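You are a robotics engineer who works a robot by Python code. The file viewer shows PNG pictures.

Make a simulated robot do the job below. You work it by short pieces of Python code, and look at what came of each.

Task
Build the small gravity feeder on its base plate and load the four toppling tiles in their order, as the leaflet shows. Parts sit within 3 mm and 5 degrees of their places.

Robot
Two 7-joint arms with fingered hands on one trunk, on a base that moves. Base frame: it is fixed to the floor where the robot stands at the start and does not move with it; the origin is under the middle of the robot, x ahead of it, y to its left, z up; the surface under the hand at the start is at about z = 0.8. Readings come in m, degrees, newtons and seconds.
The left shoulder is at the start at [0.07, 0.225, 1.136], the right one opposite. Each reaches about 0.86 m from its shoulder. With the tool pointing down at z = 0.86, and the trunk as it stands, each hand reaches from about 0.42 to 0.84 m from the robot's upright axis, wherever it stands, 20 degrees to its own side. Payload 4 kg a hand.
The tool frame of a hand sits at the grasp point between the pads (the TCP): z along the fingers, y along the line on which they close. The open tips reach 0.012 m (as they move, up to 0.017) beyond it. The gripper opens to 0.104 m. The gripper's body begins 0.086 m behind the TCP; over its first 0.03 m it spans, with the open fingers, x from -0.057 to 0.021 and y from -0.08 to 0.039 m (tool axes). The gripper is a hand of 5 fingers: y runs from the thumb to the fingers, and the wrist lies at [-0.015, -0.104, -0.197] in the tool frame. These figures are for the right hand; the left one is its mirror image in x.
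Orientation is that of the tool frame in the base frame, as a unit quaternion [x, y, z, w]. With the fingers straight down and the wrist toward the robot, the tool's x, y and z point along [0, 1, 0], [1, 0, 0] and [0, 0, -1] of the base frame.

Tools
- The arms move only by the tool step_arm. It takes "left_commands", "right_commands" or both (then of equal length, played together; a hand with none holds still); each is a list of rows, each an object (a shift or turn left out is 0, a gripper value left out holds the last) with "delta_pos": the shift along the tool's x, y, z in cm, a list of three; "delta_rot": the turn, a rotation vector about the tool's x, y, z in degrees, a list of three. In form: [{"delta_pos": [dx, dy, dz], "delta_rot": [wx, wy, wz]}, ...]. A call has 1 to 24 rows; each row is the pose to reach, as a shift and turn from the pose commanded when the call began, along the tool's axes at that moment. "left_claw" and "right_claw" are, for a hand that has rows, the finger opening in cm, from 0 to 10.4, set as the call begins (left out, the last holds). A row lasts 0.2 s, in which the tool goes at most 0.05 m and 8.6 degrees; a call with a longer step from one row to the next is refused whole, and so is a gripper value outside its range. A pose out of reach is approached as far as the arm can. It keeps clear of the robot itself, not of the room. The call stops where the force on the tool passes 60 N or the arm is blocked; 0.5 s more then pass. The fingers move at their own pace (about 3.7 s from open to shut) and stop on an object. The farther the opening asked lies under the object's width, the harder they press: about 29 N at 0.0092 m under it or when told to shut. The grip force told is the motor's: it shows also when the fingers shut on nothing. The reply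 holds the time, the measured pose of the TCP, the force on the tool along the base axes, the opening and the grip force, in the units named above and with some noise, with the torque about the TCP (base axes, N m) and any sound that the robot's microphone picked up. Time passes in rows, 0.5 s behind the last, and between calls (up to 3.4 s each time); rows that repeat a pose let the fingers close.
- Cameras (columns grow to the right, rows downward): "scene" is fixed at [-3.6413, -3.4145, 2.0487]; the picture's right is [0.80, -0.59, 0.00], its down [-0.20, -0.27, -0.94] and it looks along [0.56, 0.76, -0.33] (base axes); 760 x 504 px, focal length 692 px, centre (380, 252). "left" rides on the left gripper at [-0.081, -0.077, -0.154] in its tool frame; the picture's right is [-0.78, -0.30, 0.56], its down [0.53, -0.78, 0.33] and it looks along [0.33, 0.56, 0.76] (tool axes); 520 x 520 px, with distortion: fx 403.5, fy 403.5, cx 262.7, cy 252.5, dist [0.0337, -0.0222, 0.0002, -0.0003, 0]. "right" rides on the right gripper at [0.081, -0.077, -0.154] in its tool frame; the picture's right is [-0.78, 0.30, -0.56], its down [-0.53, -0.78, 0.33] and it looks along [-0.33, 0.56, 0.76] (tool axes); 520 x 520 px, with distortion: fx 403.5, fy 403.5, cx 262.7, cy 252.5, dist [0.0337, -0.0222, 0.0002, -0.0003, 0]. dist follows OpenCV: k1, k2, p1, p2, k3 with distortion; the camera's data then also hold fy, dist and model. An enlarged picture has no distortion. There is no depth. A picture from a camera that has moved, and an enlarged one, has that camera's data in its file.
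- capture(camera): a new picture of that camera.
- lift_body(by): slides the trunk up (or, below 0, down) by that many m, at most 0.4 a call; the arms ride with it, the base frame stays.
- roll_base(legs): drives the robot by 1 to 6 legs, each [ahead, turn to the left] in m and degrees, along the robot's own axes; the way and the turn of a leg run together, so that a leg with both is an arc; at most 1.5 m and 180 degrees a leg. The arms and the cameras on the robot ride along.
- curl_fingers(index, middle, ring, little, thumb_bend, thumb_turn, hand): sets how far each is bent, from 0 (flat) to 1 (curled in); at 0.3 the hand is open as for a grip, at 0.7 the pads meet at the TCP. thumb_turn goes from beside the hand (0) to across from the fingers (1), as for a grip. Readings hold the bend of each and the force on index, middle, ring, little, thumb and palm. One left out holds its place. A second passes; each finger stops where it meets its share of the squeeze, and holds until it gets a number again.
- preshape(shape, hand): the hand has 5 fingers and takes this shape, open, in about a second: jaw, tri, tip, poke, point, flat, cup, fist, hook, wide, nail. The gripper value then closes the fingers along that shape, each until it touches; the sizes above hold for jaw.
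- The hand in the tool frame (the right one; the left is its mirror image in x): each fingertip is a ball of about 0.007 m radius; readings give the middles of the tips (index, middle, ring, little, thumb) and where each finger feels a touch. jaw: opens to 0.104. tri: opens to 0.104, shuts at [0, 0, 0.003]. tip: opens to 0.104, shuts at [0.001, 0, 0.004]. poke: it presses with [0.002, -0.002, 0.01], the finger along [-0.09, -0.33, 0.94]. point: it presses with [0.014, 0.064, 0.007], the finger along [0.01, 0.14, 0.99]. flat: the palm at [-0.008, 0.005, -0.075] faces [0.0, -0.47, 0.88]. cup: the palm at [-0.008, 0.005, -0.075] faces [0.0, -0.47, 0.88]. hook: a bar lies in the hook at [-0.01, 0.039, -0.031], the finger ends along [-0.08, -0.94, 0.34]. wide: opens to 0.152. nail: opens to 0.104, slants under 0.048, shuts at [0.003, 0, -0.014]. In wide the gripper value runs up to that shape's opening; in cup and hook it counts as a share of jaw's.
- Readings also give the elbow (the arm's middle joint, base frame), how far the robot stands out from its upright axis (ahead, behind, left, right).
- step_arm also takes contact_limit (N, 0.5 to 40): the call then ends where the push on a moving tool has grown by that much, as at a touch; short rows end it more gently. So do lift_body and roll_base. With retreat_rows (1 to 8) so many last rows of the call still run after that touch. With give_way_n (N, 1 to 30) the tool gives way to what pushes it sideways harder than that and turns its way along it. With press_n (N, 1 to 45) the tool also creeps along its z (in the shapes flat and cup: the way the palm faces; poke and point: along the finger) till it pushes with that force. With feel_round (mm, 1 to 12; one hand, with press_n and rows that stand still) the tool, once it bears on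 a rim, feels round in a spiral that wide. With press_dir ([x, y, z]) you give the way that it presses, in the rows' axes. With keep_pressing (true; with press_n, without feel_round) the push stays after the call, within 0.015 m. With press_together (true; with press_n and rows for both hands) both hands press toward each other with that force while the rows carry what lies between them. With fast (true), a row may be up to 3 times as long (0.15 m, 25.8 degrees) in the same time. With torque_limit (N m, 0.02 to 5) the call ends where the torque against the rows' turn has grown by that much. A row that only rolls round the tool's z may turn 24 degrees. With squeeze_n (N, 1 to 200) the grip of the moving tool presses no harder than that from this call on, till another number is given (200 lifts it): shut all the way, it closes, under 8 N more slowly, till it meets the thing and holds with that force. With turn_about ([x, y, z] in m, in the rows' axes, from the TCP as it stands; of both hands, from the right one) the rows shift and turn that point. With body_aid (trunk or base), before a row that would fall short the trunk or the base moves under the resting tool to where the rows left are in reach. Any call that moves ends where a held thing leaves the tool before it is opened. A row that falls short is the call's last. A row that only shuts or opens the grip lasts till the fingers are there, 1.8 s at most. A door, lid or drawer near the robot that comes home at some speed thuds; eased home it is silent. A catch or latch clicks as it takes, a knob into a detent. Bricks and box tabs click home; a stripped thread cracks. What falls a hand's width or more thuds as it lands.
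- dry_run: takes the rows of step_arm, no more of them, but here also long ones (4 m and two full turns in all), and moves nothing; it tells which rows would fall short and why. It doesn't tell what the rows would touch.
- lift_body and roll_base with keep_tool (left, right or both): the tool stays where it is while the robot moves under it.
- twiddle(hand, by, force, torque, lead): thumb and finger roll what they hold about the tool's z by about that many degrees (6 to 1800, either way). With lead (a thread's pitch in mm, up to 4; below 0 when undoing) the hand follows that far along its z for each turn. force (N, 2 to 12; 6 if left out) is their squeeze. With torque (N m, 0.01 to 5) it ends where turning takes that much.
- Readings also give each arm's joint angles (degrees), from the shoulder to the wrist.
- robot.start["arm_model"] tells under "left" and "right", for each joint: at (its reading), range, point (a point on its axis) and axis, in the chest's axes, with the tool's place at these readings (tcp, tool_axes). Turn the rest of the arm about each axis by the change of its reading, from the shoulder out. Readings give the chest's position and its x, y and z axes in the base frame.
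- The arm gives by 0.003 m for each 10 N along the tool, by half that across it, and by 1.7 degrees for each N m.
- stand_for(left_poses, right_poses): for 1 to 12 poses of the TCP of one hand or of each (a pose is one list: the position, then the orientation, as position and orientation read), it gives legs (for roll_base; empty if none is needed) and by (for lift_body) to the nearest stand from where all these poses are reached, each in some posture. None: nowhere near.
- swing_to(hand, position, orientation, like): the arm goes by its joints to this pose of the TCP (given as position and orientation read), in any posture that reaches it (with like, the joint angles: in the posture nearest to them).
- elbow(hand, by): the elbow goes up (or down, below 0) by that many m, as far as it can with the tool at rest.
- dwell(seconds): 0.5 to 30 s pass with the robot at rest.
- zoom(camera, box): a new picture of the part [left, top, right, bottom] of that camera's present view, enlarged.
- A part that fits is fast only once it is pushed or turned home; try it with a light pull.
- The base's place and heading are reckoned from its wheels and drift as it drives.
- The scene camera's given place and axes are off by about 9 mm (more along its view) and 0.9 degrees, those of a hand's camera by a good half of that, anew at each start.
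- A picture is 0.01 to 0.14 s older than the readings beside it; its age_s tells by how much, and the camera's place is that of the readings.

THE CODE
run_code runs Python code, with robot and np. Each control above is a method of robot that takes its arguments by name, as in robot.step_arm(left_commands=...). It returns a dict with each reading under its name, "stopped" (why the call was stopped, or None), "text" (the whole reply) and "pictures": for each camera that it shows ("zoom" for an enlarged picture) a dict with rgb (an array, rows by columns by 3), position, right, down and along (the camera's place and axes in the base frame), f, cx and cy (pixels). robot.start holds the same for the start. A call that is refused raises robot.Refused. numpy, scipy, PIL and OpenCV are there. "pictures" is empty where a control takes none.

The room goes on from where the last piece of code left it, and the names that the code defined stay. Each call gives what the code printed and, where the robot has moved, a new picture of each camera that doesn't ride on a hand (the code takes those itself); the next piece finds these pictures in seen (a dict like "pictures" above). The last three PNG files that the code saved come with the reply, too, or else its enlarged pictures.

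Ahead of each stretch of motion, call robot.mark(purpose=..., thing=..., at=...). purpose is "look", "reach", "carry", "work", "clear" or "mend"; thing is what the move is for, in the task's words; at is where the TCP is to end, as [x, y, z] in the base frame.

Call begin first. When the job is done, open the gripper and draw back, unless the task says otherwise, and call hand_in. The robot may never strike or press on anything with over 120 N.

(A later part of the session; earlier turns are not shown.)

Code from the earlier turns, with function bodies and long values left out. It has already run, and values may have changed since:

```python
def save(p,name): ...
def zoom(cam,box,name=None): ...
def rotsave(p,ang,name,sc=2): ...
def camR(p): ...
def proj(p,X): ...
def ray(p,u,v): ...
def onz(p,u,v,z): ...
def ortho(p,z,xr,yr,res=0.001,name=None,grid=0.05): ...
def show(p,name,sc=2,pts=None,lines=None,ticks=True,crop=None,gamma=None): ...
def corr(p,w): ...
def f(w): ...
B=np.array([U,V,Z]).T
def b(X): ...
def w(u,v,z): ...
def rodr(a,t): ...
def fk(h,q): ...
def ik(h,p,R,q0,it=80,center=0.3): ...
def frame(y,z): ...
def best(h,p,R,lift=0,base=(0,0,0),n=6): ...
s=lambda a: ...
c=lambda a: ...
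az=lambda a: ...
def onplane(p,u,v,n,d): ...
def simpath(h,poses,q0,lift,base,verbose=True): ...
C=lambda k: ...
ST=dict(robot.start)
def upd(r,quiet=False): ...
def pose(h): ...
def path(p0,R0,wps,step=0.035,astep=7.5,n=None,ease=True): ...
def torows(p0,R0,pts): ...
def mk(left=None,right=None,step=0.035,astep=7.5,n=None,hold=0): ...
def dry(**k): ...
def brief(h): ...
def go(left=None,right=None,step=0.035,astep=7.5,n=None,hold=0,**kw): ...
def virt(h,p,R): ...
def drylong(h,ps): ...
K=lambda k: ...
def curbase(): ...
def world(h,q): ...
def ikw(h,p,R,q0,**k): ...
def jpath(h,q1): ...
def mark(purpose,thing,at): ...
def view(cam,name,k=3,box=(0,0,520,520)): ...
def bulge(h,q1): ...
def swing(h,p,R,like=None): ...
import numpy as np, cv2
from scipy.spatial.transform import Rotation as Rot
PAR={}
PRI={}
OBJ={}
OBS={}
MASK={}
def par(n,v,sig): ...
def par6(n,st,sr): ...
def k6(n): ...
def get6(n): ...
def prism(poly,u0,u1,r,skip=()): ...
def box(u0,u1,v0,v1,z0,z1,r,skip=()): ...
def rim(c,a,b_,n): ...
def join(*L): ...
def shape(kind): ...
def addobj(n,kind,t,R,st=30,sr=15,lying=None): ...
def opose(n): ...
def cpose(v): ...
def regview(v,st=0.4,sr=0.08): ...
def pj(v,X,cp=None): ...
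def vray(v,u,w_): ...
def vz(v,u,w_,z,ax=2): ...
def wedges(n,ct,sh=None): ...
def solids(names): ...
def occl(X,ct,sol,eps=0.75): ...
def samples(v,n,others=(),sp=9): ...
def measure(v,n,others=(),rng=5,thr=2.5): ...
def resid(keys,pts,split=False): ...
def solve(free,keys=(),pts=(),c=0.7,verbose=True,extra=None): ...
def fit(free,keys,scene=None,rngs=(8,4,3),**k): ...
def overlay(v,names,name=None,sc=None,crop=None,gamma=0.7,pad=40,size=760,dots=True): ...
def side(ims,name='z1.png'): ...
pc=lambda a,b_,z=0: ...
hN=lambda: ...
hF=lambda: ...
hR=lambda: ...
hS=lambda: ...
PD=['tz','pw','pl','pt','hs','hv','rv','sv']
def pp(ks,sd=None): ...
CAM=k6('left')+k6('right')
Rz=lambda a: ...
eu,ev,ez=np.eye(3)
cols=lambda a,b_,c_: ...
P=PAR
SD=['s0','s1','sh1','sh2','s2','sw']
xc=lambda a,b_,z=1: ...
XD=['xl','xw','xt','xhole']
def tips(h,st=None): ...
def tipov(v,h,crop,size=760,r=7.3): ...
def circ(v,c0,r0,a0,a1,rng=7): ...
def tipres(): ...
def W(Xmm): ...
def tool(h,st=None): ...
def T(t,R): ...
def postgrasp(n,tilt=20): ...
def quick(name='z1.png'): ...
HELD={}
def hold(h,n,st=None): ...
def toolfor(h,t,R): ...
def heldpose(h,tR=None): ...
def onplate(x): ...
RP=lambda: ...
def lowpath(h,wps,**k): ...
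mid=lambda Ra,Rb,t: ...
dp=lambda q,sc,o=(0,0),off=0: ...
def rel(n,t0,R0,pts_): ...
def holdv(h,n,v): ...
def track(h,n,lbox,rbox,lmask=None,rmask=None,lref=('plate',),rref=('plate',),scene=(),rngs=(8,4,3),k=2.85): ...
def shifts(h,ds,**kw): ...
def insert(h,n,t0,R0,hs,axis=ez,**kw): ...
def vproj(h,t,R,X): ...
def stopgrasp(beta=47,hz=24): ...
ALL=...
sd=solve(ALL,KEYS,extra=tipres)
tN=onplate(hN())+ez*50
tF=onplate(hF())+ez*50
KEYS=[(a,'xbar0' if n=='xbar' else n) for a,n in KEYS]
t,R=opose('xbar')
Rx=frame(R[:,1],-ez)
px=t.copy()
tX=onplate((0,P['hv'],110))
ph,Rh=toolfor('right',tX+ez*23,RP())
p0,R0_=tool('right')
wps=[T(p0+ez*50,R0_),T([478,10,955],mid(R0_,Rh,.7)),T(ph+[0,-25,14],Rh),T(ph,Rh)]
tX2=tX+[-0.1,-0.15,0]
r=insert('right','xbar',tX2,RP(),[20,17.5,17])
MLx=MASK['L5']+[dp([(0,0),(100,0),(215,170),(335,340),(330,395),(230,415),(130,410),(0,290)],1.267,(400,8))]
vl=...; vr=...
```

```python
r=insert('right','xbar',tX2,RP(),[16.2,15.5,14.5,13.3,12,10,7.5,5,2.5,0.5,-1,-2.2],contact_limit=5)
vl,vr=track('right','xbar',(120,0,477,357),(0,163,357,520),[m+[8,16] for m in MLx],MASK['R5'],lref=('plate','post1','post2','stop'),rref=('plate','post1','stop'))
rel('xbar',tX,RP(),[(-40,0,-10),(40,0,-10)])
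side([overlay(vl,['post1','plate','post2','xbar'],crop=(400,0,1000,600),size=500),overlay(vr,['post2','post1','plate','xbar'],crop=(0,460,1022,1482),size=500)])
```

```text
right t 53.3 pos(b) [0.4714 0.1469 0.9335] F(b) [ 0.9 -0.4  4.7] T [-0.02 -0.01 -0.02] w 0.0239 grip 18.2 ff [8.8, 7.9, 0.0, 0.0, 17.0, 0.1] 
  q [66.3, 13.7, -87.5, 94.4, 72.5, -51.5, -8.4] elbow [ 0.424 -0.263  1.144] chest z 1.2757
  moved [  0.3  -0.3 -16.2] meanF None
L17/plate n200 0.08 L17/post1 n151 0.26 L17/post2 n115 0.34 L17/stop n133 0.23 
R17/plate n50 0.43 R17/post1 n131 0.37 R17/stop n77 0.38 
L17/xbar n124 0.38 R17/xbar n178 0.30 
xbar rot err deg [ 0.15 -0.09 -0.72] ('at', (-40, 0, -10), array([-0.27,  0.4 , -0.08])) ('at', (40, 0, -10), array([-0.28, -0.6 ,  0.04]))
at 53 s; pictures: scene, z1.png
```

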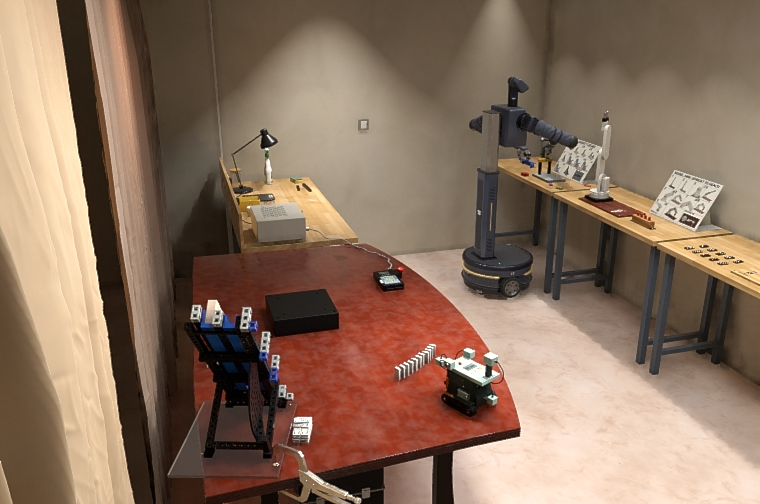

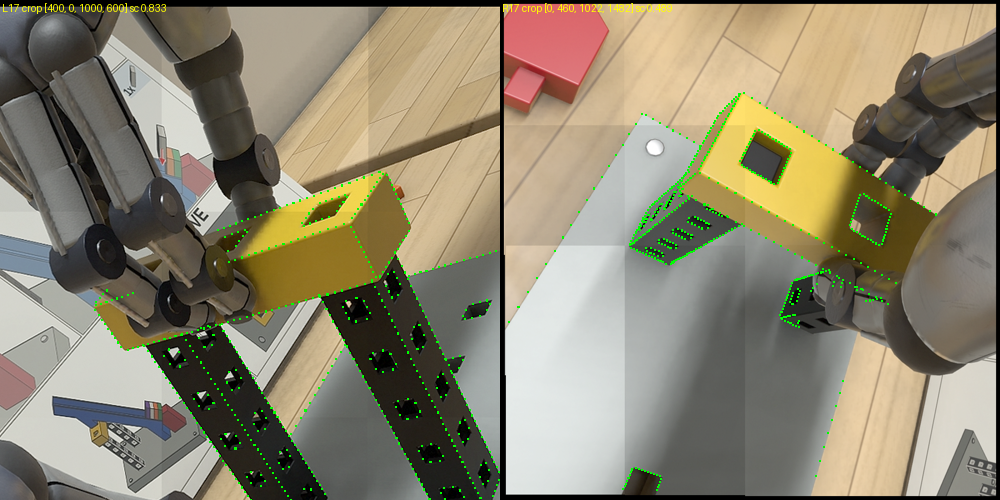

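```python
def handballs(h,yt=26,shape_='tri'):
    ch=[[(8,yt,4,7.5),(10,yt+6,-14,9),(12,yt+8,-36,10),(13,28,-70,11)],[(-28,28,-70,11),(-27,12,-25,10),(-26,-10,-35,9),(-25,-7,-60,7)],[(-48,22,-76,10),(-42,8,-40,9),(-36,-7,-62,7)],
        [(0,-yt,3,8.5),(0,-yt-8,-22,10),(3,-42,-55,12),(5,-38,-90,19)],[(10,25,-72,14),(0,-45,-120,26)],[(-45,20,-78,13),(-30,-45,-120,26)],[(-18,25,-75,14),(-15,-45,-120,26)],[(-15,-58,-136,42),(-15,-104,-197,43)],[(20,-78,-160,10),(86,-85,-165,10)],[(86,-85,-165,24),(86,-85,-166,24)]]
    ch.append([(-8,yt,4,7.5),(-8,yt+8,-12,9),(-8,yt+14,-34,10),(-8,30,-68,11)] if shape_=='tri' else [(-8,30,-68,11),(-8,14,-22,10),(-8,-10,-32,9),(-8,-7,-58,7)])
    X=np.concatenate([np.linspace(a,b_,6) for c_ in ch for a,b_ in zip(c_,c_[1:])]).astype(float)
    if h=='left': X[:,0]*=-1
    return X
def sdist(X,names):
    out={}
    for n in names:
        d=np.full(len(X),1e9)
        for N,dd in solids([n]):
            e=X@N.T-dd; d=np.minimum(d,np.where(e.max(1)>0,np.linalg.norm(np.maximum(e,0),axis=1) if len(dd)==6 and abs(N[0]@N[1])+abs(N[1]@N[2])<1e-3 else e.max(1),e.max(1)))
        out[n]=d
    out['bench']=np.linalg.norm(np.maximum(np.c_[X[:,2]-800,294-X[:,0]],0),axis=1)
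    out['leaflet']=np.linalg.norm(np.maximum(np.c_[(X-[610,0,803])@[-.871,0,.491],-153-X[:,1],X[:,1]-270],0),axis=1)
    out['white arm']=np.hypot(X[:,0]-450,X[:,1]+612)-55
    return out
def clear(h,wps,names,yt=26,held=False,shape_='tri',start=None,q=None,every=1,**k):
    Hb=handballs(h,yt,shape_); q=np.array(ST[h+'_joint angles']) if q is None else q; pts_=path(*(start or pose(h)),wps,**k)
    for i,(p,R) in enumerate(pts_):
        t,Rt=1000*b(p),B.T@R; q,e,mg=ikw(h,p,R,q,it=15,center=.05)
        if i%every and i!=len(pts_)-1: continue
        J=1000*b(world(h,q)[2]); parts={'hand':(Hb[:,:3]@Rt.T+t,Hb[:,3]),'arm':(np.linspace(J[5],J[3],10),np.linspace(43,58,10))}
        if held:
            E=shape(OBJ[HELD[h][0]]['kind'])[0]; to,Ro=heldpose(h,(t,Rt)); parts['part']=(np.concatenate([np.linspace(e_[:3],e_[3:6],12) for e_ in E])@Ro.T+to,0)
        o=''
        for nm,(X,r_) in parts.items():
            D={n:(d-r_).min() for n,d in sdist(X,names).items()}; ks=sorted(D,key=D.get)[:2 if nm=='hand' else 1]; o+=' | %s: '%nm+', '.join('%s %.0f'%(n,D[n]) for n in ks)
        print(t.round(),'mg %.0f'%mg,'ERR' if e>2e-3 else '',o)
    return q
ps,Rs_=stopgrasp(48)
hold('left','stop',dict(left_position=W(ps),left_orientation=Rot.from_matrix(B@Rs_).as_quat())); psp,Rsp=toolfor('left',onplate(hS()),RP())
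G=['plate','post1','post2','xbar']
lw=[T(ps+[0,25,45],Rs_),T(ps,Rs_)]
q=clear('left',lw,G+['stop'],yt=35,every=2); print(q)
cw=[T(ps+[0,0,50],Rs_),T([365,110,945],mid(Rs_,Rsp,.4)),T([430,10,915],mid(Rs_,Rsp,.85)),T(psp+ez*35,Rsp),T(psp,Rsp)]
q=clear('left',cw,G,held=True,start=T(ps,Rs_),q=q); print(q)
```

```text
[387. 319. 895.] mg 36   | hand: bench 72, stop 74 | arm: bench 194
[381. 315. 895.] mg 40   | hand: bench 69, stop 75 | arm: bench 185
[375. 310. 894.] mg 40   | hand: bench 66, stop 75 | arm: bench 177
[369. 302. 892.] mg 31   | hand: bench 64, stop 72 | arm: bench 171
[364. 293. 889.] mg 25   | hand: bench 63, stop 66 | arm: bench 166
[358. 281. 884.] mg 20   | hand: stop 59, bench 61 | arm: bench 164
[353. 268. 879.] mg 17   | hand: stop 49, bench 59 | arm: stop 155
[348. 254. 871.] mg 14   | hand: stop 33, bench 56 | arm: stop 144
[344. 237. 862.] mg 5   | hand: stop 23, bench 46 | arm: stop 139
[344. 213. 817.] mg 1   | hand: bench 1, stop 7 | arm: stop 102
[   7.5672   46.6817  -32.868    94.2704   99.2759  -94.8317 -170.5379]
[344. 213. 837.] mg 4   | hand: bench 21, plate 27 | arm: bench 138 | part: bench 20
[344. 213. 869.] mg 8   | hand: plate 48, bench 53 | arm: xbar 168 | part: plate 43
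[344. 207. 888.] mg 20   | hand: plate 62, post1 65 | arm: xbar 169 | part: plate 56
[346. 193. 906.] mg 22   | hand: xbar 52, post1 56 | arm: xbar 164 | part: xbar 47
[350. 174. 921.] mg 24   | hand: xbar 37, post1 45 | arm: xbar 157 | part: xbar 38
[354. 153. 933.] mg 25   | hand: xbar 26, post1 36 | arm: xbar 149 | part: xbar 33
[359. 131. 942.] mg 26   | hand: xbar 20, post1 32 | arm: xbar 142 | part: xbar 30
[364. 113. 945.] mg 28   | hand: xbar 17, post1 29 | arm: xbar 135 | part: xbar 33
[370.  96. 944.] mg 29   | hand: xbar 14, post1 28 | arm: xbar 127 | part: xbar 36
[378.  79. 943.] mg 30   | hand: xbar 18, post1 31 | arm: xbar 120 | part: xbar 42
[387.  62. 939.] mg 31   | hand: xbar 29, post1 39 | arm: xbar 112 | part: xbar 52
[397.  46. 935.] mg 31   | hand: xbar 41, post1 50 | arm: xbar 103 | part: xbar 65
[408.  32. 929.] mg 32   | hand: xbar 51, post1 62 | arm: xbar 95 | part: plate 69
[418.  20. 923.] mg 32   | hand: xbar 60, post2 69 | arm: xbar 87 | part: plate 63
[428.  11. 916.] mg 32   | hand: xbar 57, post2 67 | arm: xbar 79 | part: plate 56
[447.   8. 906.] mg 31   | hand: xbar 51, post2 63 | arm: xbar 69 | part: plate 46
[471.   9. 889.] mg 29   | hand: xbar 47, plate 55 | arm: xbar 59 | part: plate 30
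[475.  10. 863.] mg 29   | hand: plate 28, xbar 41 | arm: xbar 40 | part: plate 5
[475.  10. 844.] mg 29   | hand: plate 8, bench 28 | arm: xbar 25 | part: plate -10
[ 50.683    8.7455 -68.0977  48.945  104.7677 -85.5888 -49.3111]
at 53 s; pictures: none, as the robot has not moved
```

```python
azb=lambda a:np.array([c(a),s(a),0])
X=[(470,10,820),(470,10,890),(470,54,820),(470,146,940),(470,146,975),(395,-45,820),(545,-45,820),(395,195,820),(385,-108,808),(388,-222,808)]
for a_,tl,t in [(75,15,(430,-150,910)),(70,12,(420,-135,900)),(80,15,(420,-135,900))]:
    R=frame(azb(a_)*c(tl)+ez*s(tl),-ez*c(tl)+azb(a_)*s(tl)); t=np.array(t,float); print(1000*b(virt('right',*T(t,R))['position']).round(3),vproj('right',t,R,X))
a_,tl=76,14; Rw=frame(azb(a_)*c(tl)+ez*s(tl),-ez*c(tl)+azb(a_)*s(tl)); pw_=np.array([420,-140,905.])
ps,Rs_=stopgrasp(46)
hold('left','stop',dict(left_position=W(ps),left_orientation=Rot.from_matrix(B@Rs_).as_quat())); psp,Rsp=toolfor('left',onplate(hS()),RP())
p0,R0_=tool('right'); rw=[T(p0+ez*35,R0_),T([450,20,965],mid(R0_,Rw,.5)),T(pw_,Rw)]
lw=[T(ps+[0,30,45],Rs_),T(ps+ez*1.5,Rs_)]
r=dry(left=lw,right=rw)
clear('right',rw,G,yt=33);
```

```text
[ 322. -239. 1039.] [[224, 219], [274, 169], [224, 186], [296, 38], [322, 5], [137, 235], [294, 296], [166, 68], [100, 316], [59, 541]]
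[ 307. -208. 1035.] [[234, 213], [287, 161], [231, 175], [304, 10], [333, -28], [148, 240], [309, 288], [160, 44], [118, 332], [101, 574]]
[ 320. -233. 1029.] [[252, 239], [306, 190], [253, 206], [333, 62], [362, 30], [165, 251], [320, 322], [201, 88], [123, 332], [66, 573]]
[19, 19] every row is in reach
left fingertips at the last pose, as now bent (base frame): [[0.371, 0.092, 0.811], [0.369, 0.08, 0.823], [0.408, 0.102, 0.876], [0.408, 0.1, 0.889], [0.422, 0.074, 0.818]]
right fingertips at the last pose, as now bent (base frame): [[0.35, -0.256, 0.905], [0.364, -0.264, 0.905], [0.355, -0.306, 0.968], [0.364, -0.314, 0.972], [0.335, -0.292, 0.897]]
[471. 147. 956.] mg 37   | hand: xbar 13, post2 34 | arm: xbar 188
[471. 143. 968.] mg 38   | hand: xbar 23, post2 39 | arm: xbar 201
[466. 116. 968.] mg 40   | hand: xbar 19, post1 32 | arm: white arm 196
[459.  75. 967.] mg 33   | hand: xbar 27, post1 41 | arm: white arm 154
[452.  32. 966.] mg 27   | hand: xbar 62, post1 73 | arm: white arm 118
[446.  -1. 963.] mg 23   | hand: xbar 93, post1 104 | arm: white arm 100
[441. -32. 956.] mg 21   | hand: plate 121, xbar 123 | arm: white arm 93
[435. -64. 944.] mg 20   | hand: plate 118, bench 127 | arm: white arm 98
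[429. -95. 930.] mg 20   | hand: plate 107, bench 112 | arm: white arm 110
[ 423. -125.  914.] mg 22   | hand: bench 95, plate 101 | arm: white arm 124
[ 420. -140.  905.] mg 23   | hand: bench 86, plate 102 | arm: white arm 129
at 53 s; pictures: scene
```

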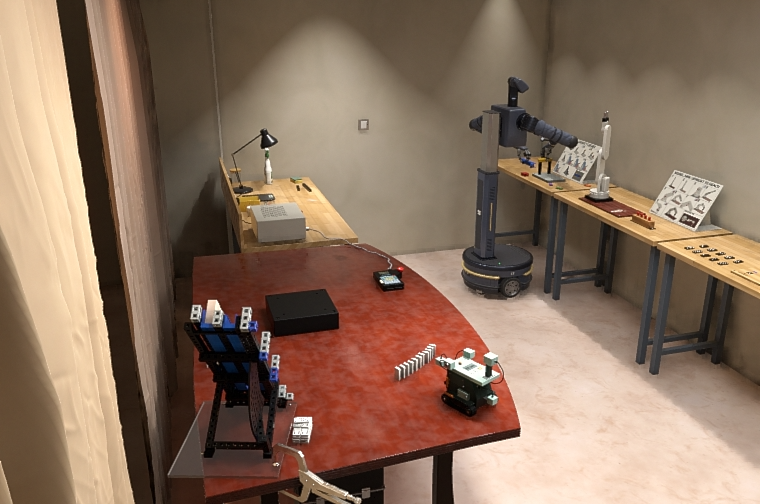

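```python
mark('clear','crossbar',W(pw_))
r=shifts('right',[(0,0,1),(0,0,1.8),(0,0,2)],right_claw=4.6)
p0,R0_=tool('right'); rw=[T(p0+ez*38,R0_),T([450,20,965],mid(R0_,Rw,.5)),T(pw_,Rw)]
lw=[T(ps+[0,30,50],mid(tool('left')[1],Rs_,.93)),T(ps+[0,10,20],Rs_)]
r=dry(left=lw,right=rw)
if r['text'].startswith('every') and ST['right_width']>0.036:
    mark('reach','red stop',W(ps)); go(left=lw,right=rw,left_claw=5.4); print(ST['left_fingertips'])
    vL6=view('left','L6',k=2.85,box=(163,0,520,520)); regview(vL6)
    vR6=view('right','R6',k=2.85,box=(0,0,357,520)); regview(vR6)
    side([overlay(vL6,G+['stop'],crop=(0,0,1482,1482)),overlay(vR6,G+['stop'],crop=(0,0,1482,1482))])
```

```text
right t 55.8 pos(b) [0.4714 0.1469 0.9333] F(b) [-0.6  0.1  0.3] T [ 0.01 -0.01  0.02] w 0.0462 grip 0.0 ff [0.0, 0.0, 0.1, 0.0, 0.1, 0.0] 
  q [66.3, 13.7, -87.5, 94.4, 72.5, -51.6, -8.4] elbow [ 0.424 -0.263  1.144] chest z 1.2756
  moved [ 0.   0.  -0.2] meanF None
[17, 17] every row is in reach
left fingertips at the last pose, as now bent (base frame): [[0.375, 0.101, 0.829], [0.372, 0.09, 0.841], [0.411, 0.112, 0.895], [0.412, 0.109, 0.907], [0.425, 0.084, 0.836]]
right fingertips at the last pose, as now bent (base frame): [[0.356, -0.246, 0.91], [0.371, -0.256, 0.91], [0.356, -0.307, 0.959], [0.364, -0.315, 0.965], [0.331, -0.301, 0.896]]
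left t 59.6 pos(b) [0.344  0.2234 0.8382] F(b) [-0.2 -1.  -0.1] T [-0.01 -0.03  0.03] w 0.0522 grip 0.1 ff [0.1, 0.0, 0.0, 0.1, 0.0, 0.0] 
  q [4.9, 45.4, -25.3, 97.5, 96.9, -100.6, -166.4] elbow [0.144 0.466 1.042] chest z 1.2758
  err mm [0.5 0.8 0.7] deg [0.05 0.19 0.2 ]
right t 59.6 pos(b) [ 0.4214 -0.1413  0.9064] F(b) [0.2 0.4 0.4] T [ 0.   -0.01 -0.02] w 0.0462 grip 0.0 ff [0.1, 0.0, 0.0, 0.0, 0.1, 0.1] 
  q [47.3, 71.4, -83.3, 121.0, 99.1, -24.6, -49.8] elbow [ 0.224 -0.518  1.193] chest z 1.2758
  err mm [ 1.4 -1.3  1.4] deg [-0.06 -0.2   0.35]
left joints allow a turn about the tool's z of: [10.0, -200.0]
right joints allow a turn about the tool's z of: [0.0, -230.0]
[[-0.0096, 0.0339, 0.0045], [0.0075, 0.0344, 0.0041], [0.0252, -0.0066, -0.055], [0.036, -0.0087, -0.062], [0.0004, -0.034, 0.0026]]
at 60 s; pictures: scene, z1.png
```

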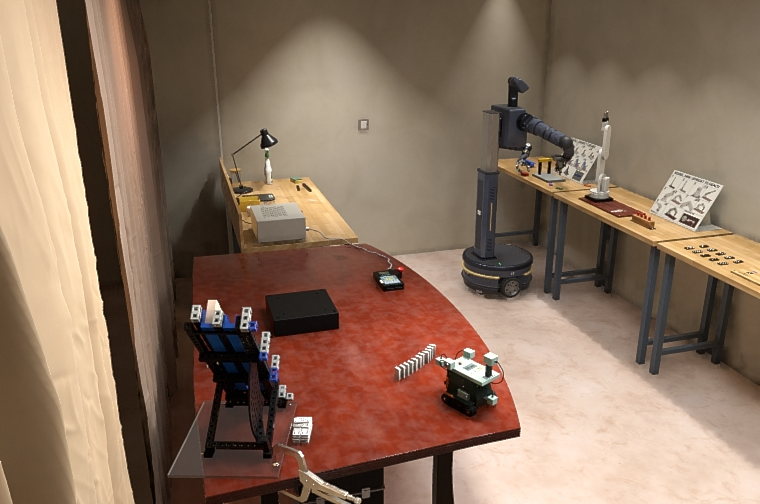

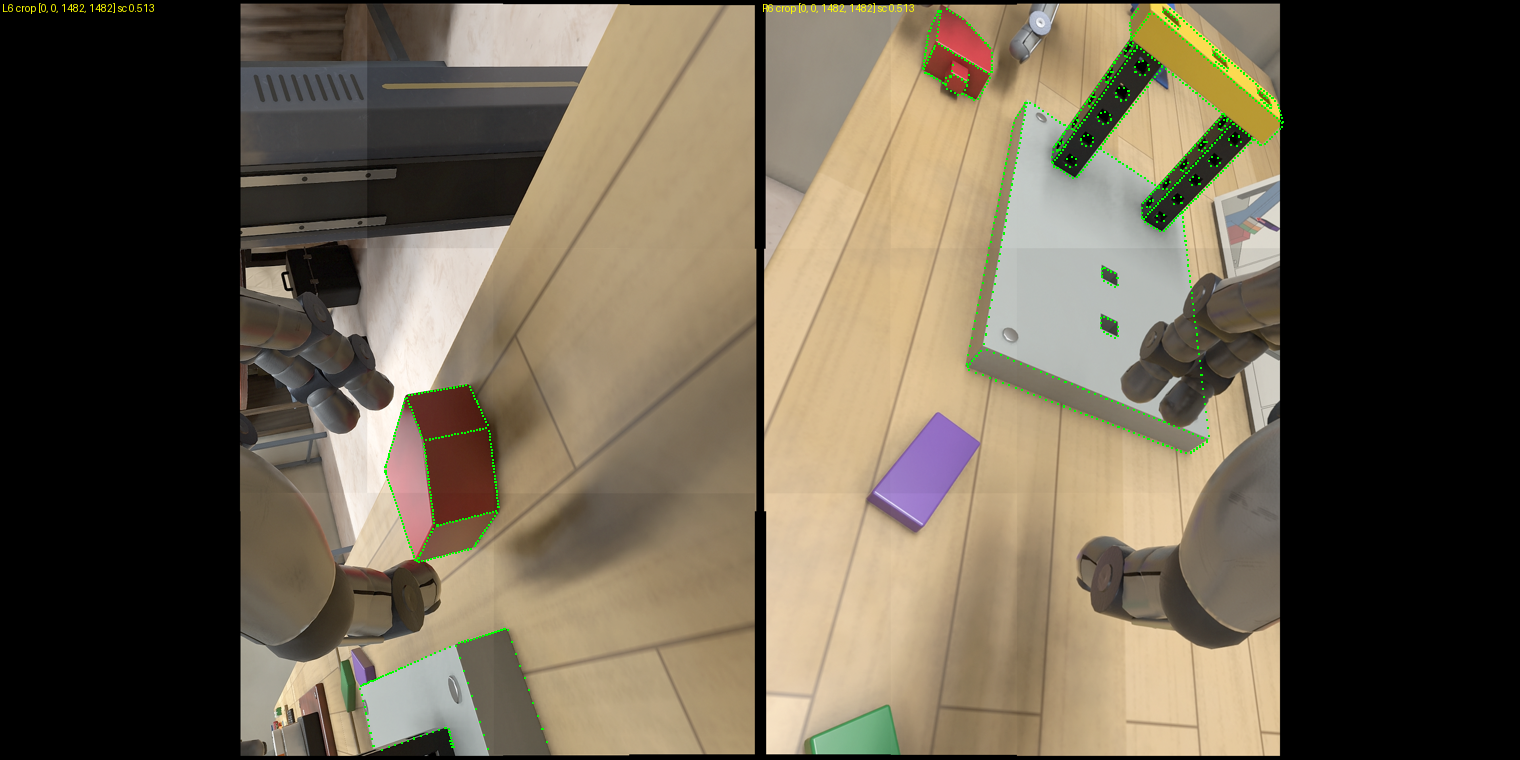

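```python
ps[2]=818.0
go(left=[T(ps,Rs_)],n=3)
r=go(left=[T(ps*.6+tool('left')[0]*.4,Rs_)],hold=5,left_claw=2.7); print(ST['left_fingertips'],ST.get('left_touch')); print(tips('left'))
vq=view('left','Lq',k=2.2,box=(170,220,406,456)); regview(vq); overlay(vq,['stop'],'z1.png',size=600,pad=70);
```

```text
left t 60.5 pos(b) [0.3431 0.2122 0.8177] F(b) [-0.2  0.2  0.4] T [ 0.01 -0.01  0.01] w 0.0522 grip 0.1 ff [0.0, 0.0, 0.1, 0.1, 0.1, 0.1] 
  q [5.2, 43.1, -27.3, 95.2, 94.4, -99.4, -168.2] elbow [0.148 0.454 1.029] chest z 1.2758
  err mm [-0.4 -0.5 -0.3] deg [-0.32 -0.27 -0.44]
left joints allow a turn about the tool's z of: [0.0, -210.0]
left t 62.2 pos(b) [0.3446 0.2125 0.8179] F(b) [ 0.5 -0.  -0.6] T [ 0.   -0.01  0.03] w 0.0329 grip 20.1 ff [9.8, 11.1, 0.1, 0.0, 20.9, 0.0] 
  q [5.3, 43.2, -27.2, 95.4, 94.3, -99.3, -167.3] elbow [0.146 0.457 1.032] chest z 1.2758
  err mm [1.2 0.  0. ] deg [0.29 0.29 0.1 ]
left joints allow a turn about the tool's z of: [0.0, -200.0]
[[-0.0096, 0.0261, 0.0041], [0.0082, 0.0246, 0.0039], [0.0246, -0.0059, -0.0632], [0.036, -0.0065, -0.069], [0.0, -0.0238, 0.0026]] [[-0.0097, 0.0211, 0.004], [0.0079, 0.0213, 0.0026], None, None, [-0.0012, -0.0186, 0.0029]]
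[[318.2072 213.2266 808.284 ]
 [321.1654 201.1929 821.1514]
 [347.5291 241.0281 879.6299]
 [348.6173 237.3127 891.8353]
 [368.4588 213.3607 815.9771]]
at 62 s; pictures: scene, z1.png
```

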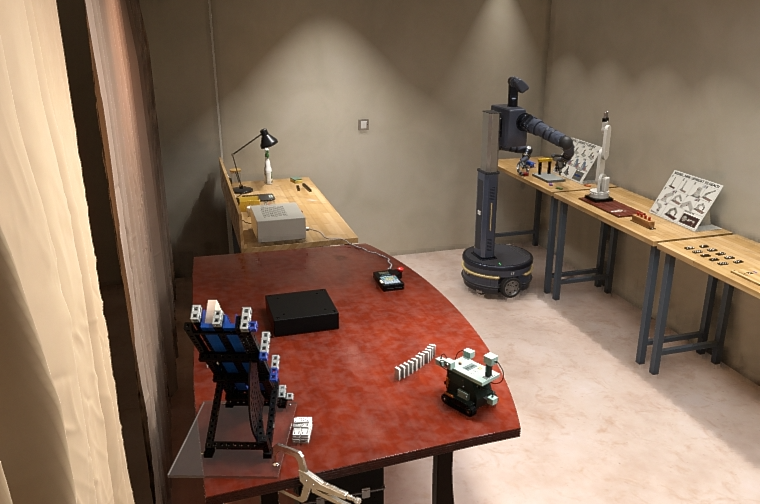

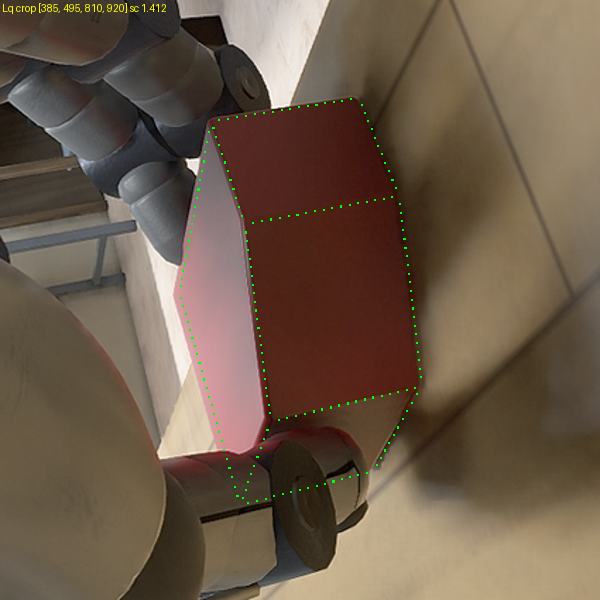

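```python
OBJ['stop0']=dict(OBJ['stop'])
for i in range(6): PAR['stop0.%d'%i]=PAR['stop.%d'%i]; PRI['stop0.%d'%i]=PRI['stop.%d'%i]
for k in list(OBS):
    if k[1]=='stop': OBS[(k[0],'stop0')]=OBS[k]
KEYS=[(a,'stop0' if n=='stop' else n) for a,n in KEYS]
hold('left','stop'); tS=onplate(hS()); psp,Rsp=toolfor('left',tS,RP()); p0,R0_=tool('left')
cw=[T(p0+[0,0,50],mid(R0_,Rsp,.02)),T([352,110,955],mid(R0_,Rsp,.4)),T([420,15,935],mid(R0_,Rsp,.85)),T(psp+ez*55,Rsp)]
q=clear('left',cw,G,held=True,every=2); r=dry(left=cw)
def armclear(h,names,dz=0):
    J=1000*b(world(h,np.array(ST[h+'_joint angles']))[2]); X=np.linspace(J[5]+ez*dz,J[3]+ez*dz*.5,20); print('forearm',{n:round((d-np.linspace(43,58,20)).min()) for n,d in sdist(X,names).items()})
if r['text'].startswith('every'):
    mark('carry','red stop',W(psp)); go(left=cw); armclear('left',G); armclear('left',G,-55)
    clear('left',[T(psp,Rsp)],G)
    quick(); show(zoom('scene',[525,135,615,195]),'z2.png',sc=1.3)
```

```text
[345. 212. 837.] mg 8   | hand: bench 21, plate 26 | arm: bench 143 | part: bench 19
[344. 207. 890.] mg 19   | hand: plate 64, xbar 66 | arm: xbar 166 | part: plate 57
[344. 172. 929.] mg 22   | hand: xbar 41, post1 49 | arm: xbar 157 | part: xbar 44
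[348. 128. 952.] mg 25   | hand: xbar 34, post1 45 | arm: xbar 147 | part: xbar 43
[358.  95. 955.] mg 28   | hand: xbar 30, post1 43 | arm: xbar 135 | part: xbar 49
[375.  64. 951.] mg 30   | hand: xbar 36, post1 48 | arm: xbar 121 | part: xbar 59
[396.  37. 945.] mg 31   | hand: xbar 54, post1 64 | arm: xbar 106 | part: xbar 76
[419.  16. 936.] mg 31   | hand: xbar 68, post2 77 | arm: xbar 92 | part: plate 75
[462.  10. 908.] mg 28   | hand: xbar 52, post2 66 | arm: xbar 69 | part: plate 49
[476.  11. 898.] mg 27   | hand: xbar 53, leaflet 55 | arm: leaflet 55 | part: plate 40
[18] every row is in reach
left fingertips at the last pose, as now bent (base frame): [[0.433, -0.172, 0.902], [0.445, -0.176, 0.891], [0.511, -0.168, 0.927], [0.522, -0.171, 0.923], [0.457, -0.129, 0.897]]
left t 66.3 pos(b) [0.4746 0.0092 0.899 ] F(b) [ 0.2 -0.  -1.1] T [-0.02  0.   -0.01] w 0.0334 grip 20.2 ff [8.5, 9.2, 0.1, 0.0, 17.8, 0.0] 
  q [46.7, 8.4, -51.6, 57.8, 93.8, -96.0, -38.9] elbow [0.358 0.274 1.058] chest z 1.2753
  err mm [-1.3 -1.7  0.7] deg [0.16 0.01 0.01]
left joints allow a turn about the tool's z of: [30.0, -170.0]
forearm {'plate': 171, 'post1': 78, 'post2': 60, 'xbar': 53, 'bench': 187, 'leaflet': 57, 'white arm': 649}
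forearm {'plate': 122, 'post1': 46, 'post2': 16, 'xbar': 7, 'bench': 132, 'leaflet': 30, 'white arm': 649}
[475.  10. 871.] mg 21   | hand: plate 36, leaflet 43 | arm: xbar 34
[476.  11. 843.] mg 23   | hand: plate 8, bench 27 | arm: xbar 16
at 66 s; pictures: scene, z1.png, z2.png
```

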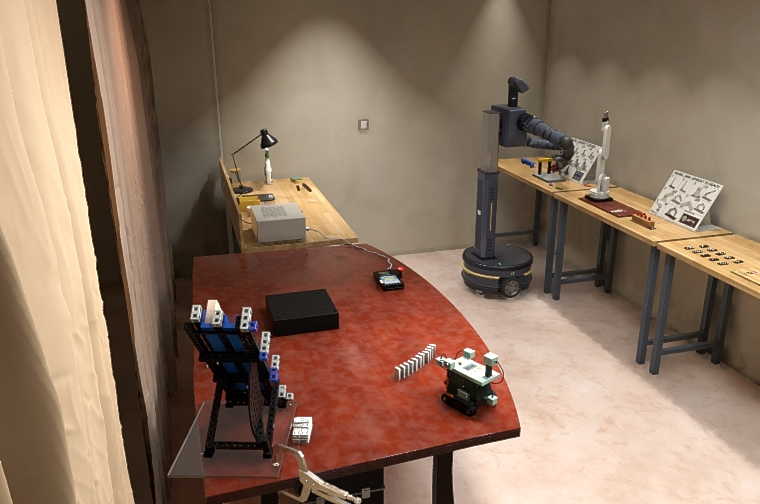

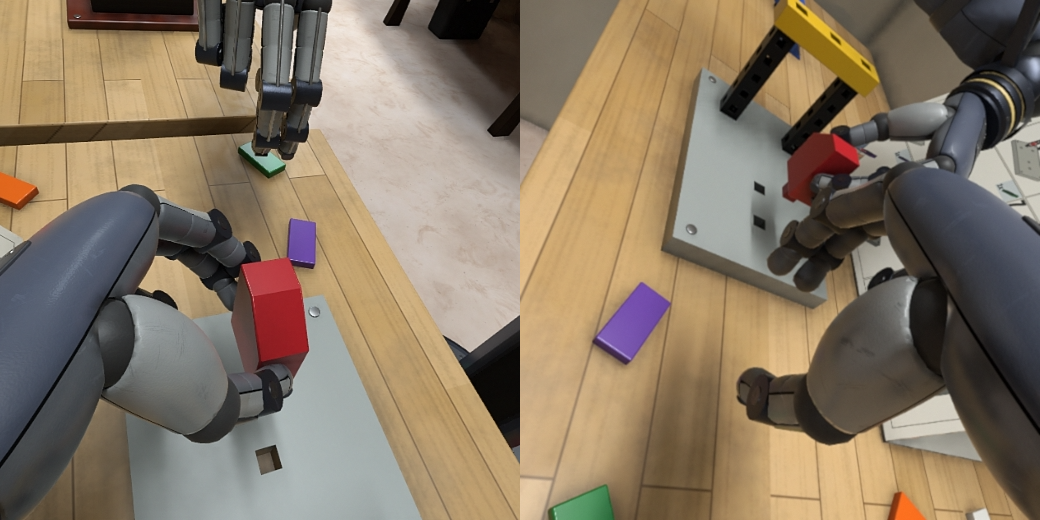

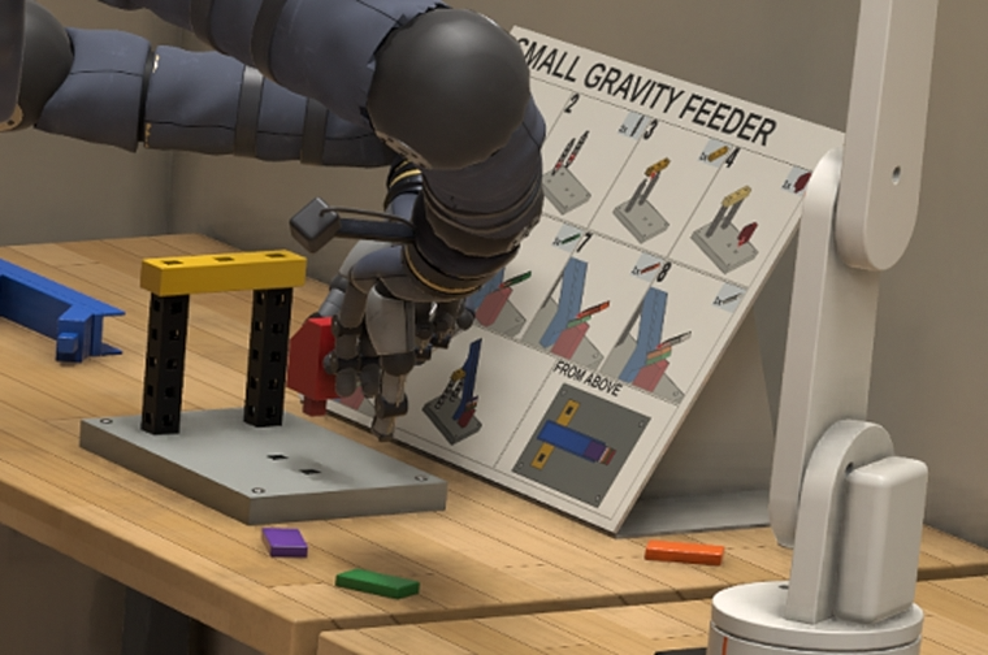

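```python
r=upd(robot.elbow(hand='left',by=0.08)); brief('left'); armclear('left',G,-55)
MLs=[np.array([(0,290),(130,180),(215,205),(262,250),(243,265),(232,312),(240,372),(270,363),(292,368),(294,392),(280,412),(215,445),(100,400),(0,520)])*2.85]
MRs=[(np.array([(765,262),(785,220),(812,200),(808,180),(825,172),(860,172),(900,160),(1040,160),(1040,520),(900,440),(820,445),(735,410),(735,368),(800,370),(850,275),(815,292),(790,280)])-[520,0])*2.85]
vl,vr=track('left','stop',(100,163,457,520),(100,0,457,357),MLs,MRs,lref=('plate',),rref=('plate','post1'),scene=G,rngs=(12,8,4,3))
rel('stop',tS,RP(),[(0,0,-15),(0,0,50)])
side([overlay(vl,['stop','plate'],crop=(460,680,1260,1480)),overlay(vr,G+['stop'],crop=(400,0,1300,900))])
```

```text
left t 67.7 pos(b) [0.4746 0.0097 0.8989] F(b) [-0.1  0.1 -1.4] T [0.   0.   0.02] w 0.0332 grip 19.1 ff [8.2, 9.5, 0.0, 0.1, 17.8, 0.0] 
  q [64.9, 14.6, -91.4, 58.0, 129.7, -77.4, -46.3] elbow [0.405 0.308 1.136] chest z 1.2754
forearm {'plate': 131, 'post1': 94, 'post2': 45, 'xbar': 35, 'bench': 133, 'leaflet': 30, 'white arm': 650}
L18/plate n61 0.18 
R18/plate n215 0.07 R18/post1 n136 0.31 
L18/stop n129 0.52 R18/stop n86 0.41 
stop rot err deg [-0.24 -1.53 -1.46] ('at', (0, 0, -15), array([ 0.82,  0.95, 55.12])) ('at', (0, 0, 50), array([-0.92,  1.25, 55.1 ]))
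at 68 s; pictures: scene, z1.png
```

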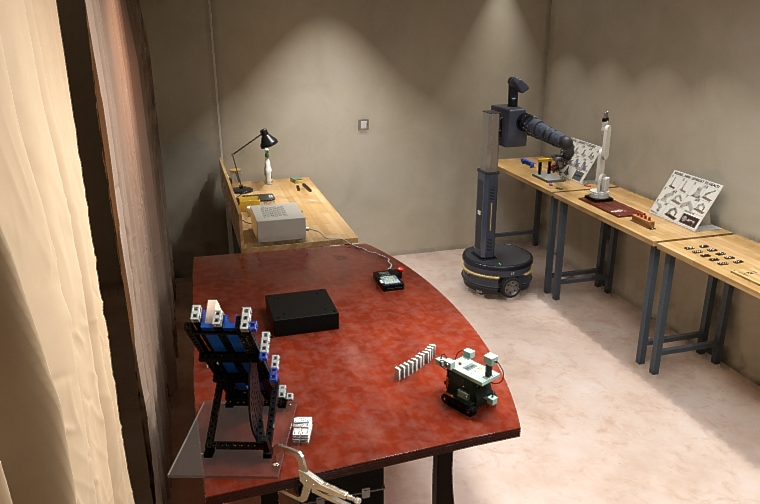

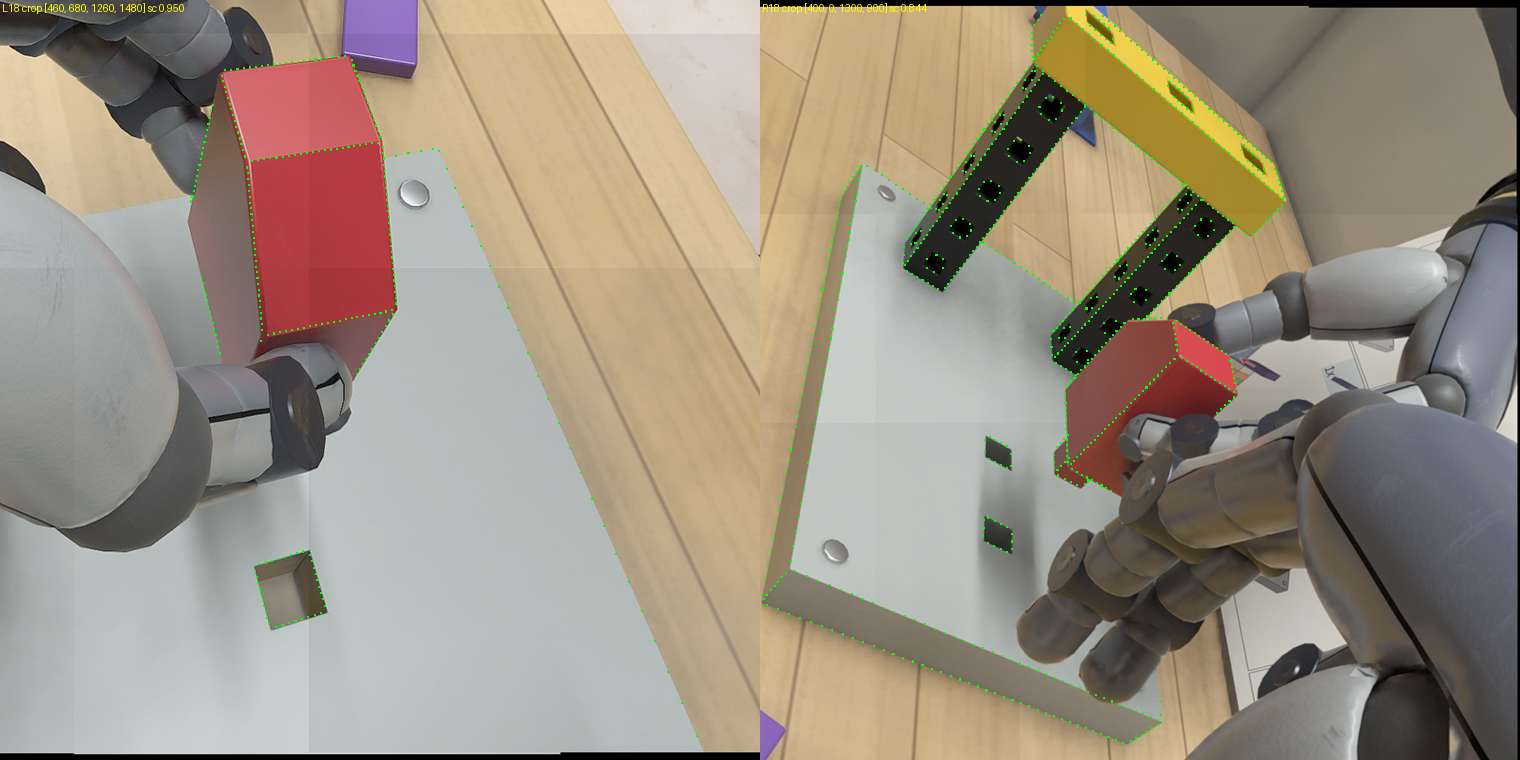

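```python
vL18=vl
r=insert('left','stop',tS,RP(),[45,30,20,17.5,17.2]); armclear('left',G,-17)
MRs=[(np.array([(765,262),(785,220),(812,200),(850,180),(900,160),(1040,160),(1040,520),(900,440),(820,445),(735,410),(735,368),(800,370),(850,275),(815,292),(790,280)])-[520,0])*2.85]
vl,vr=track('left','stop',(100,163,457,520),(100,0,457,357),MLs,MRs,lref=('plate',),rref=('plate','post1'),scene=G)
rel('stop',tS,RP(),[(0,0,-15),(0,0,50)])
sd=solve(k6('stop')+k6(vl['name']),[(vl['name'],'stop'),(vr['name'],'stop'),(vl['name'],'plate')]); rel('stop',tS,RP(),[(0,0,-15),(0,0,50)])
side([overlay(vl,['stop','plate'],crop=(460,680,1260,1480),size=600),overlay(vr,G+['stop'],crop=(560,420,900,760),size=600)])
```

```text
left t 68.7 pos(b) [0.476  0.0101 0.8613] F(b) [ 0.6 -0.3  0. ] T [-0.02 -0.01 -0.03] w 0.0332 grip 19.4 ff [8.5, 9.3, 0.1, 0.0, 17.8, 0.1] 
  q [61.7, 11.0, -92.7, 49.0, 131.1, -78.1, -51.2] elbow [0.399 0.29  1.12 ] chest z 1.2745
  moved [  1.4   0.4 -37.6] meanF None
forearm {'plate': 128, 'post1': 89, 'post2': 42, 'xbar': 32, 'bench': 128, 'leaflet': 26, 'white arm': 654}
L19/plate n67 0.21 
R19/plate n215 0.07 R19/post1 n136 0.32 
L19/stop n134 0.36 R19/stop n72 0.51 
stop rot err deg [0.1  0.16 0.66] ('at', (0, 0, -15), array([ 0.85,  0.58, 17.42])) ('at', (0, 0, 50), array([ 1.03,  0.47, 17.42]))
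L19/stop n134 0.36 R19/stop n72 0.51 L19/plate n67 0.24 
stop rot err deg [0.07 0.19 0.65] ('at', (0, 0, -15), array([ 0.83,  0.57, 17.41])) ('at', (0, 0, 50), array([ 1.05,  0.49, 17.41]))
at 69 s; pictures: scene, z1.png
```

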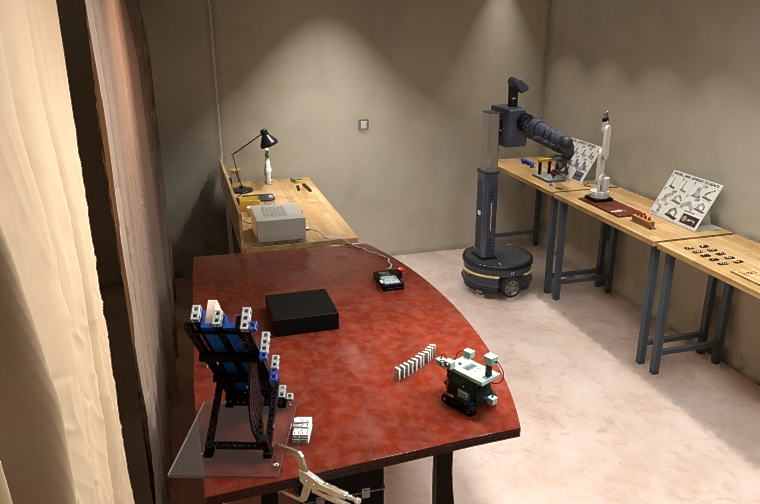

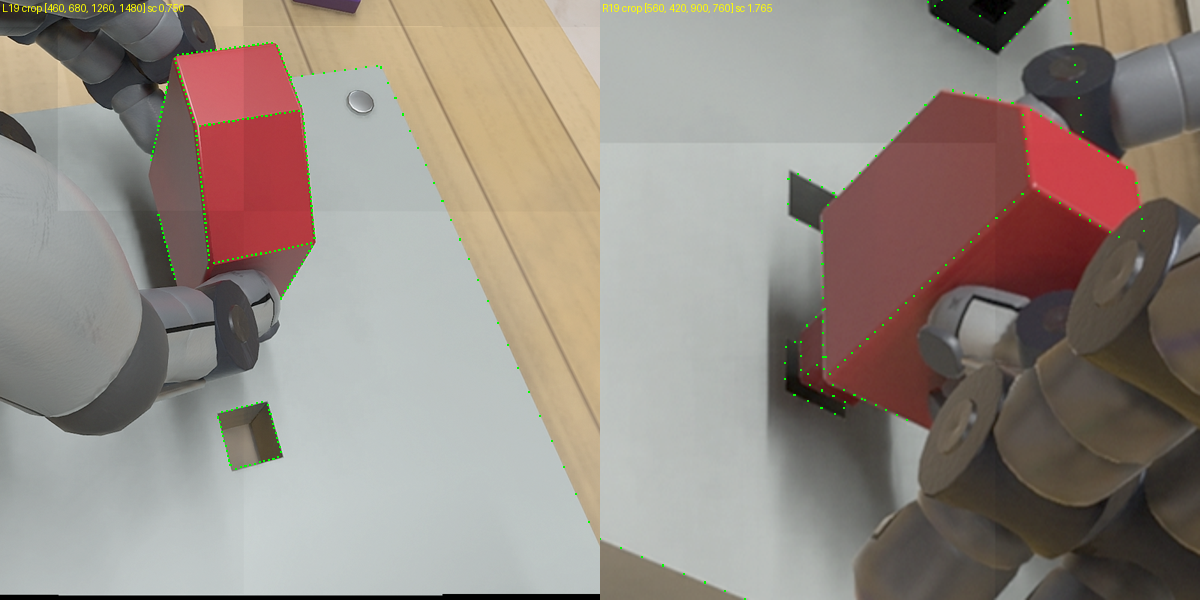

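```python
r=insert('left','stop',tS,RP(),[16.8,16.2,15.4,14.4,13.2,11.8,10,7.5,5,2.5,0.5,-1,-2.2],contact_limit=5)
vl,vr=track('left','stop',(100,163,457,520),(100,0,457,357),MLs,MRs,lref=('plate',),rref=('plate','post1'),scene=G)
rel('stop',tS,RP(),[(0,0,-15),(0,0,50)])
side([overlay(vl,['stop','plate'],crop=(460,680,1260,1480),size=600),overlay(vr,G+['stop'],crop=(560,420,900,760),size=600)])
```

```text
STOPPED: stopped in row 13 (left hand): the force on the tool changed by as much as was asked; the commanded pose now lies on the row's line, as far along as the tool got
left t 72.2 pos(b) [0.4741 0.0113 0.8431] F(b) [0.4 0.7 1.5] T [-0.02 -0.02 -0.01] w 0.0336 grip 21.4 ff [9.5, 9.7, 0.1, 0.0, 20.0, 0.0] 
  q [60.1, 8.7, -92.4, 44.4, 130.0, -79.1, -53.7] elbow [0.396 0.273 1.107] chest z 1.2745
  moved [ -1.9   1.2 -18.2] meanF None
stopped in row 13 (left hand): the force on the tool changed by as much as was asked; the commanded pose now lies on the row's line, as far along as the tool got
L20/plate n53 0.15 
R20/plate n212 0.07 R20/post1 n136 0.32 
L20/stop n119 0.28 R20/stop n55 0.52 
stop rot err deg [ 0.89 -0.53  1.15] ('at', (0, 0, -15), array([-0.02,  1.94, -0.25])) ('at', (0, 0, 50), array([-0.61,  0.93, -0.26]))
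at 72 s; pictures: scene, z1.png
```

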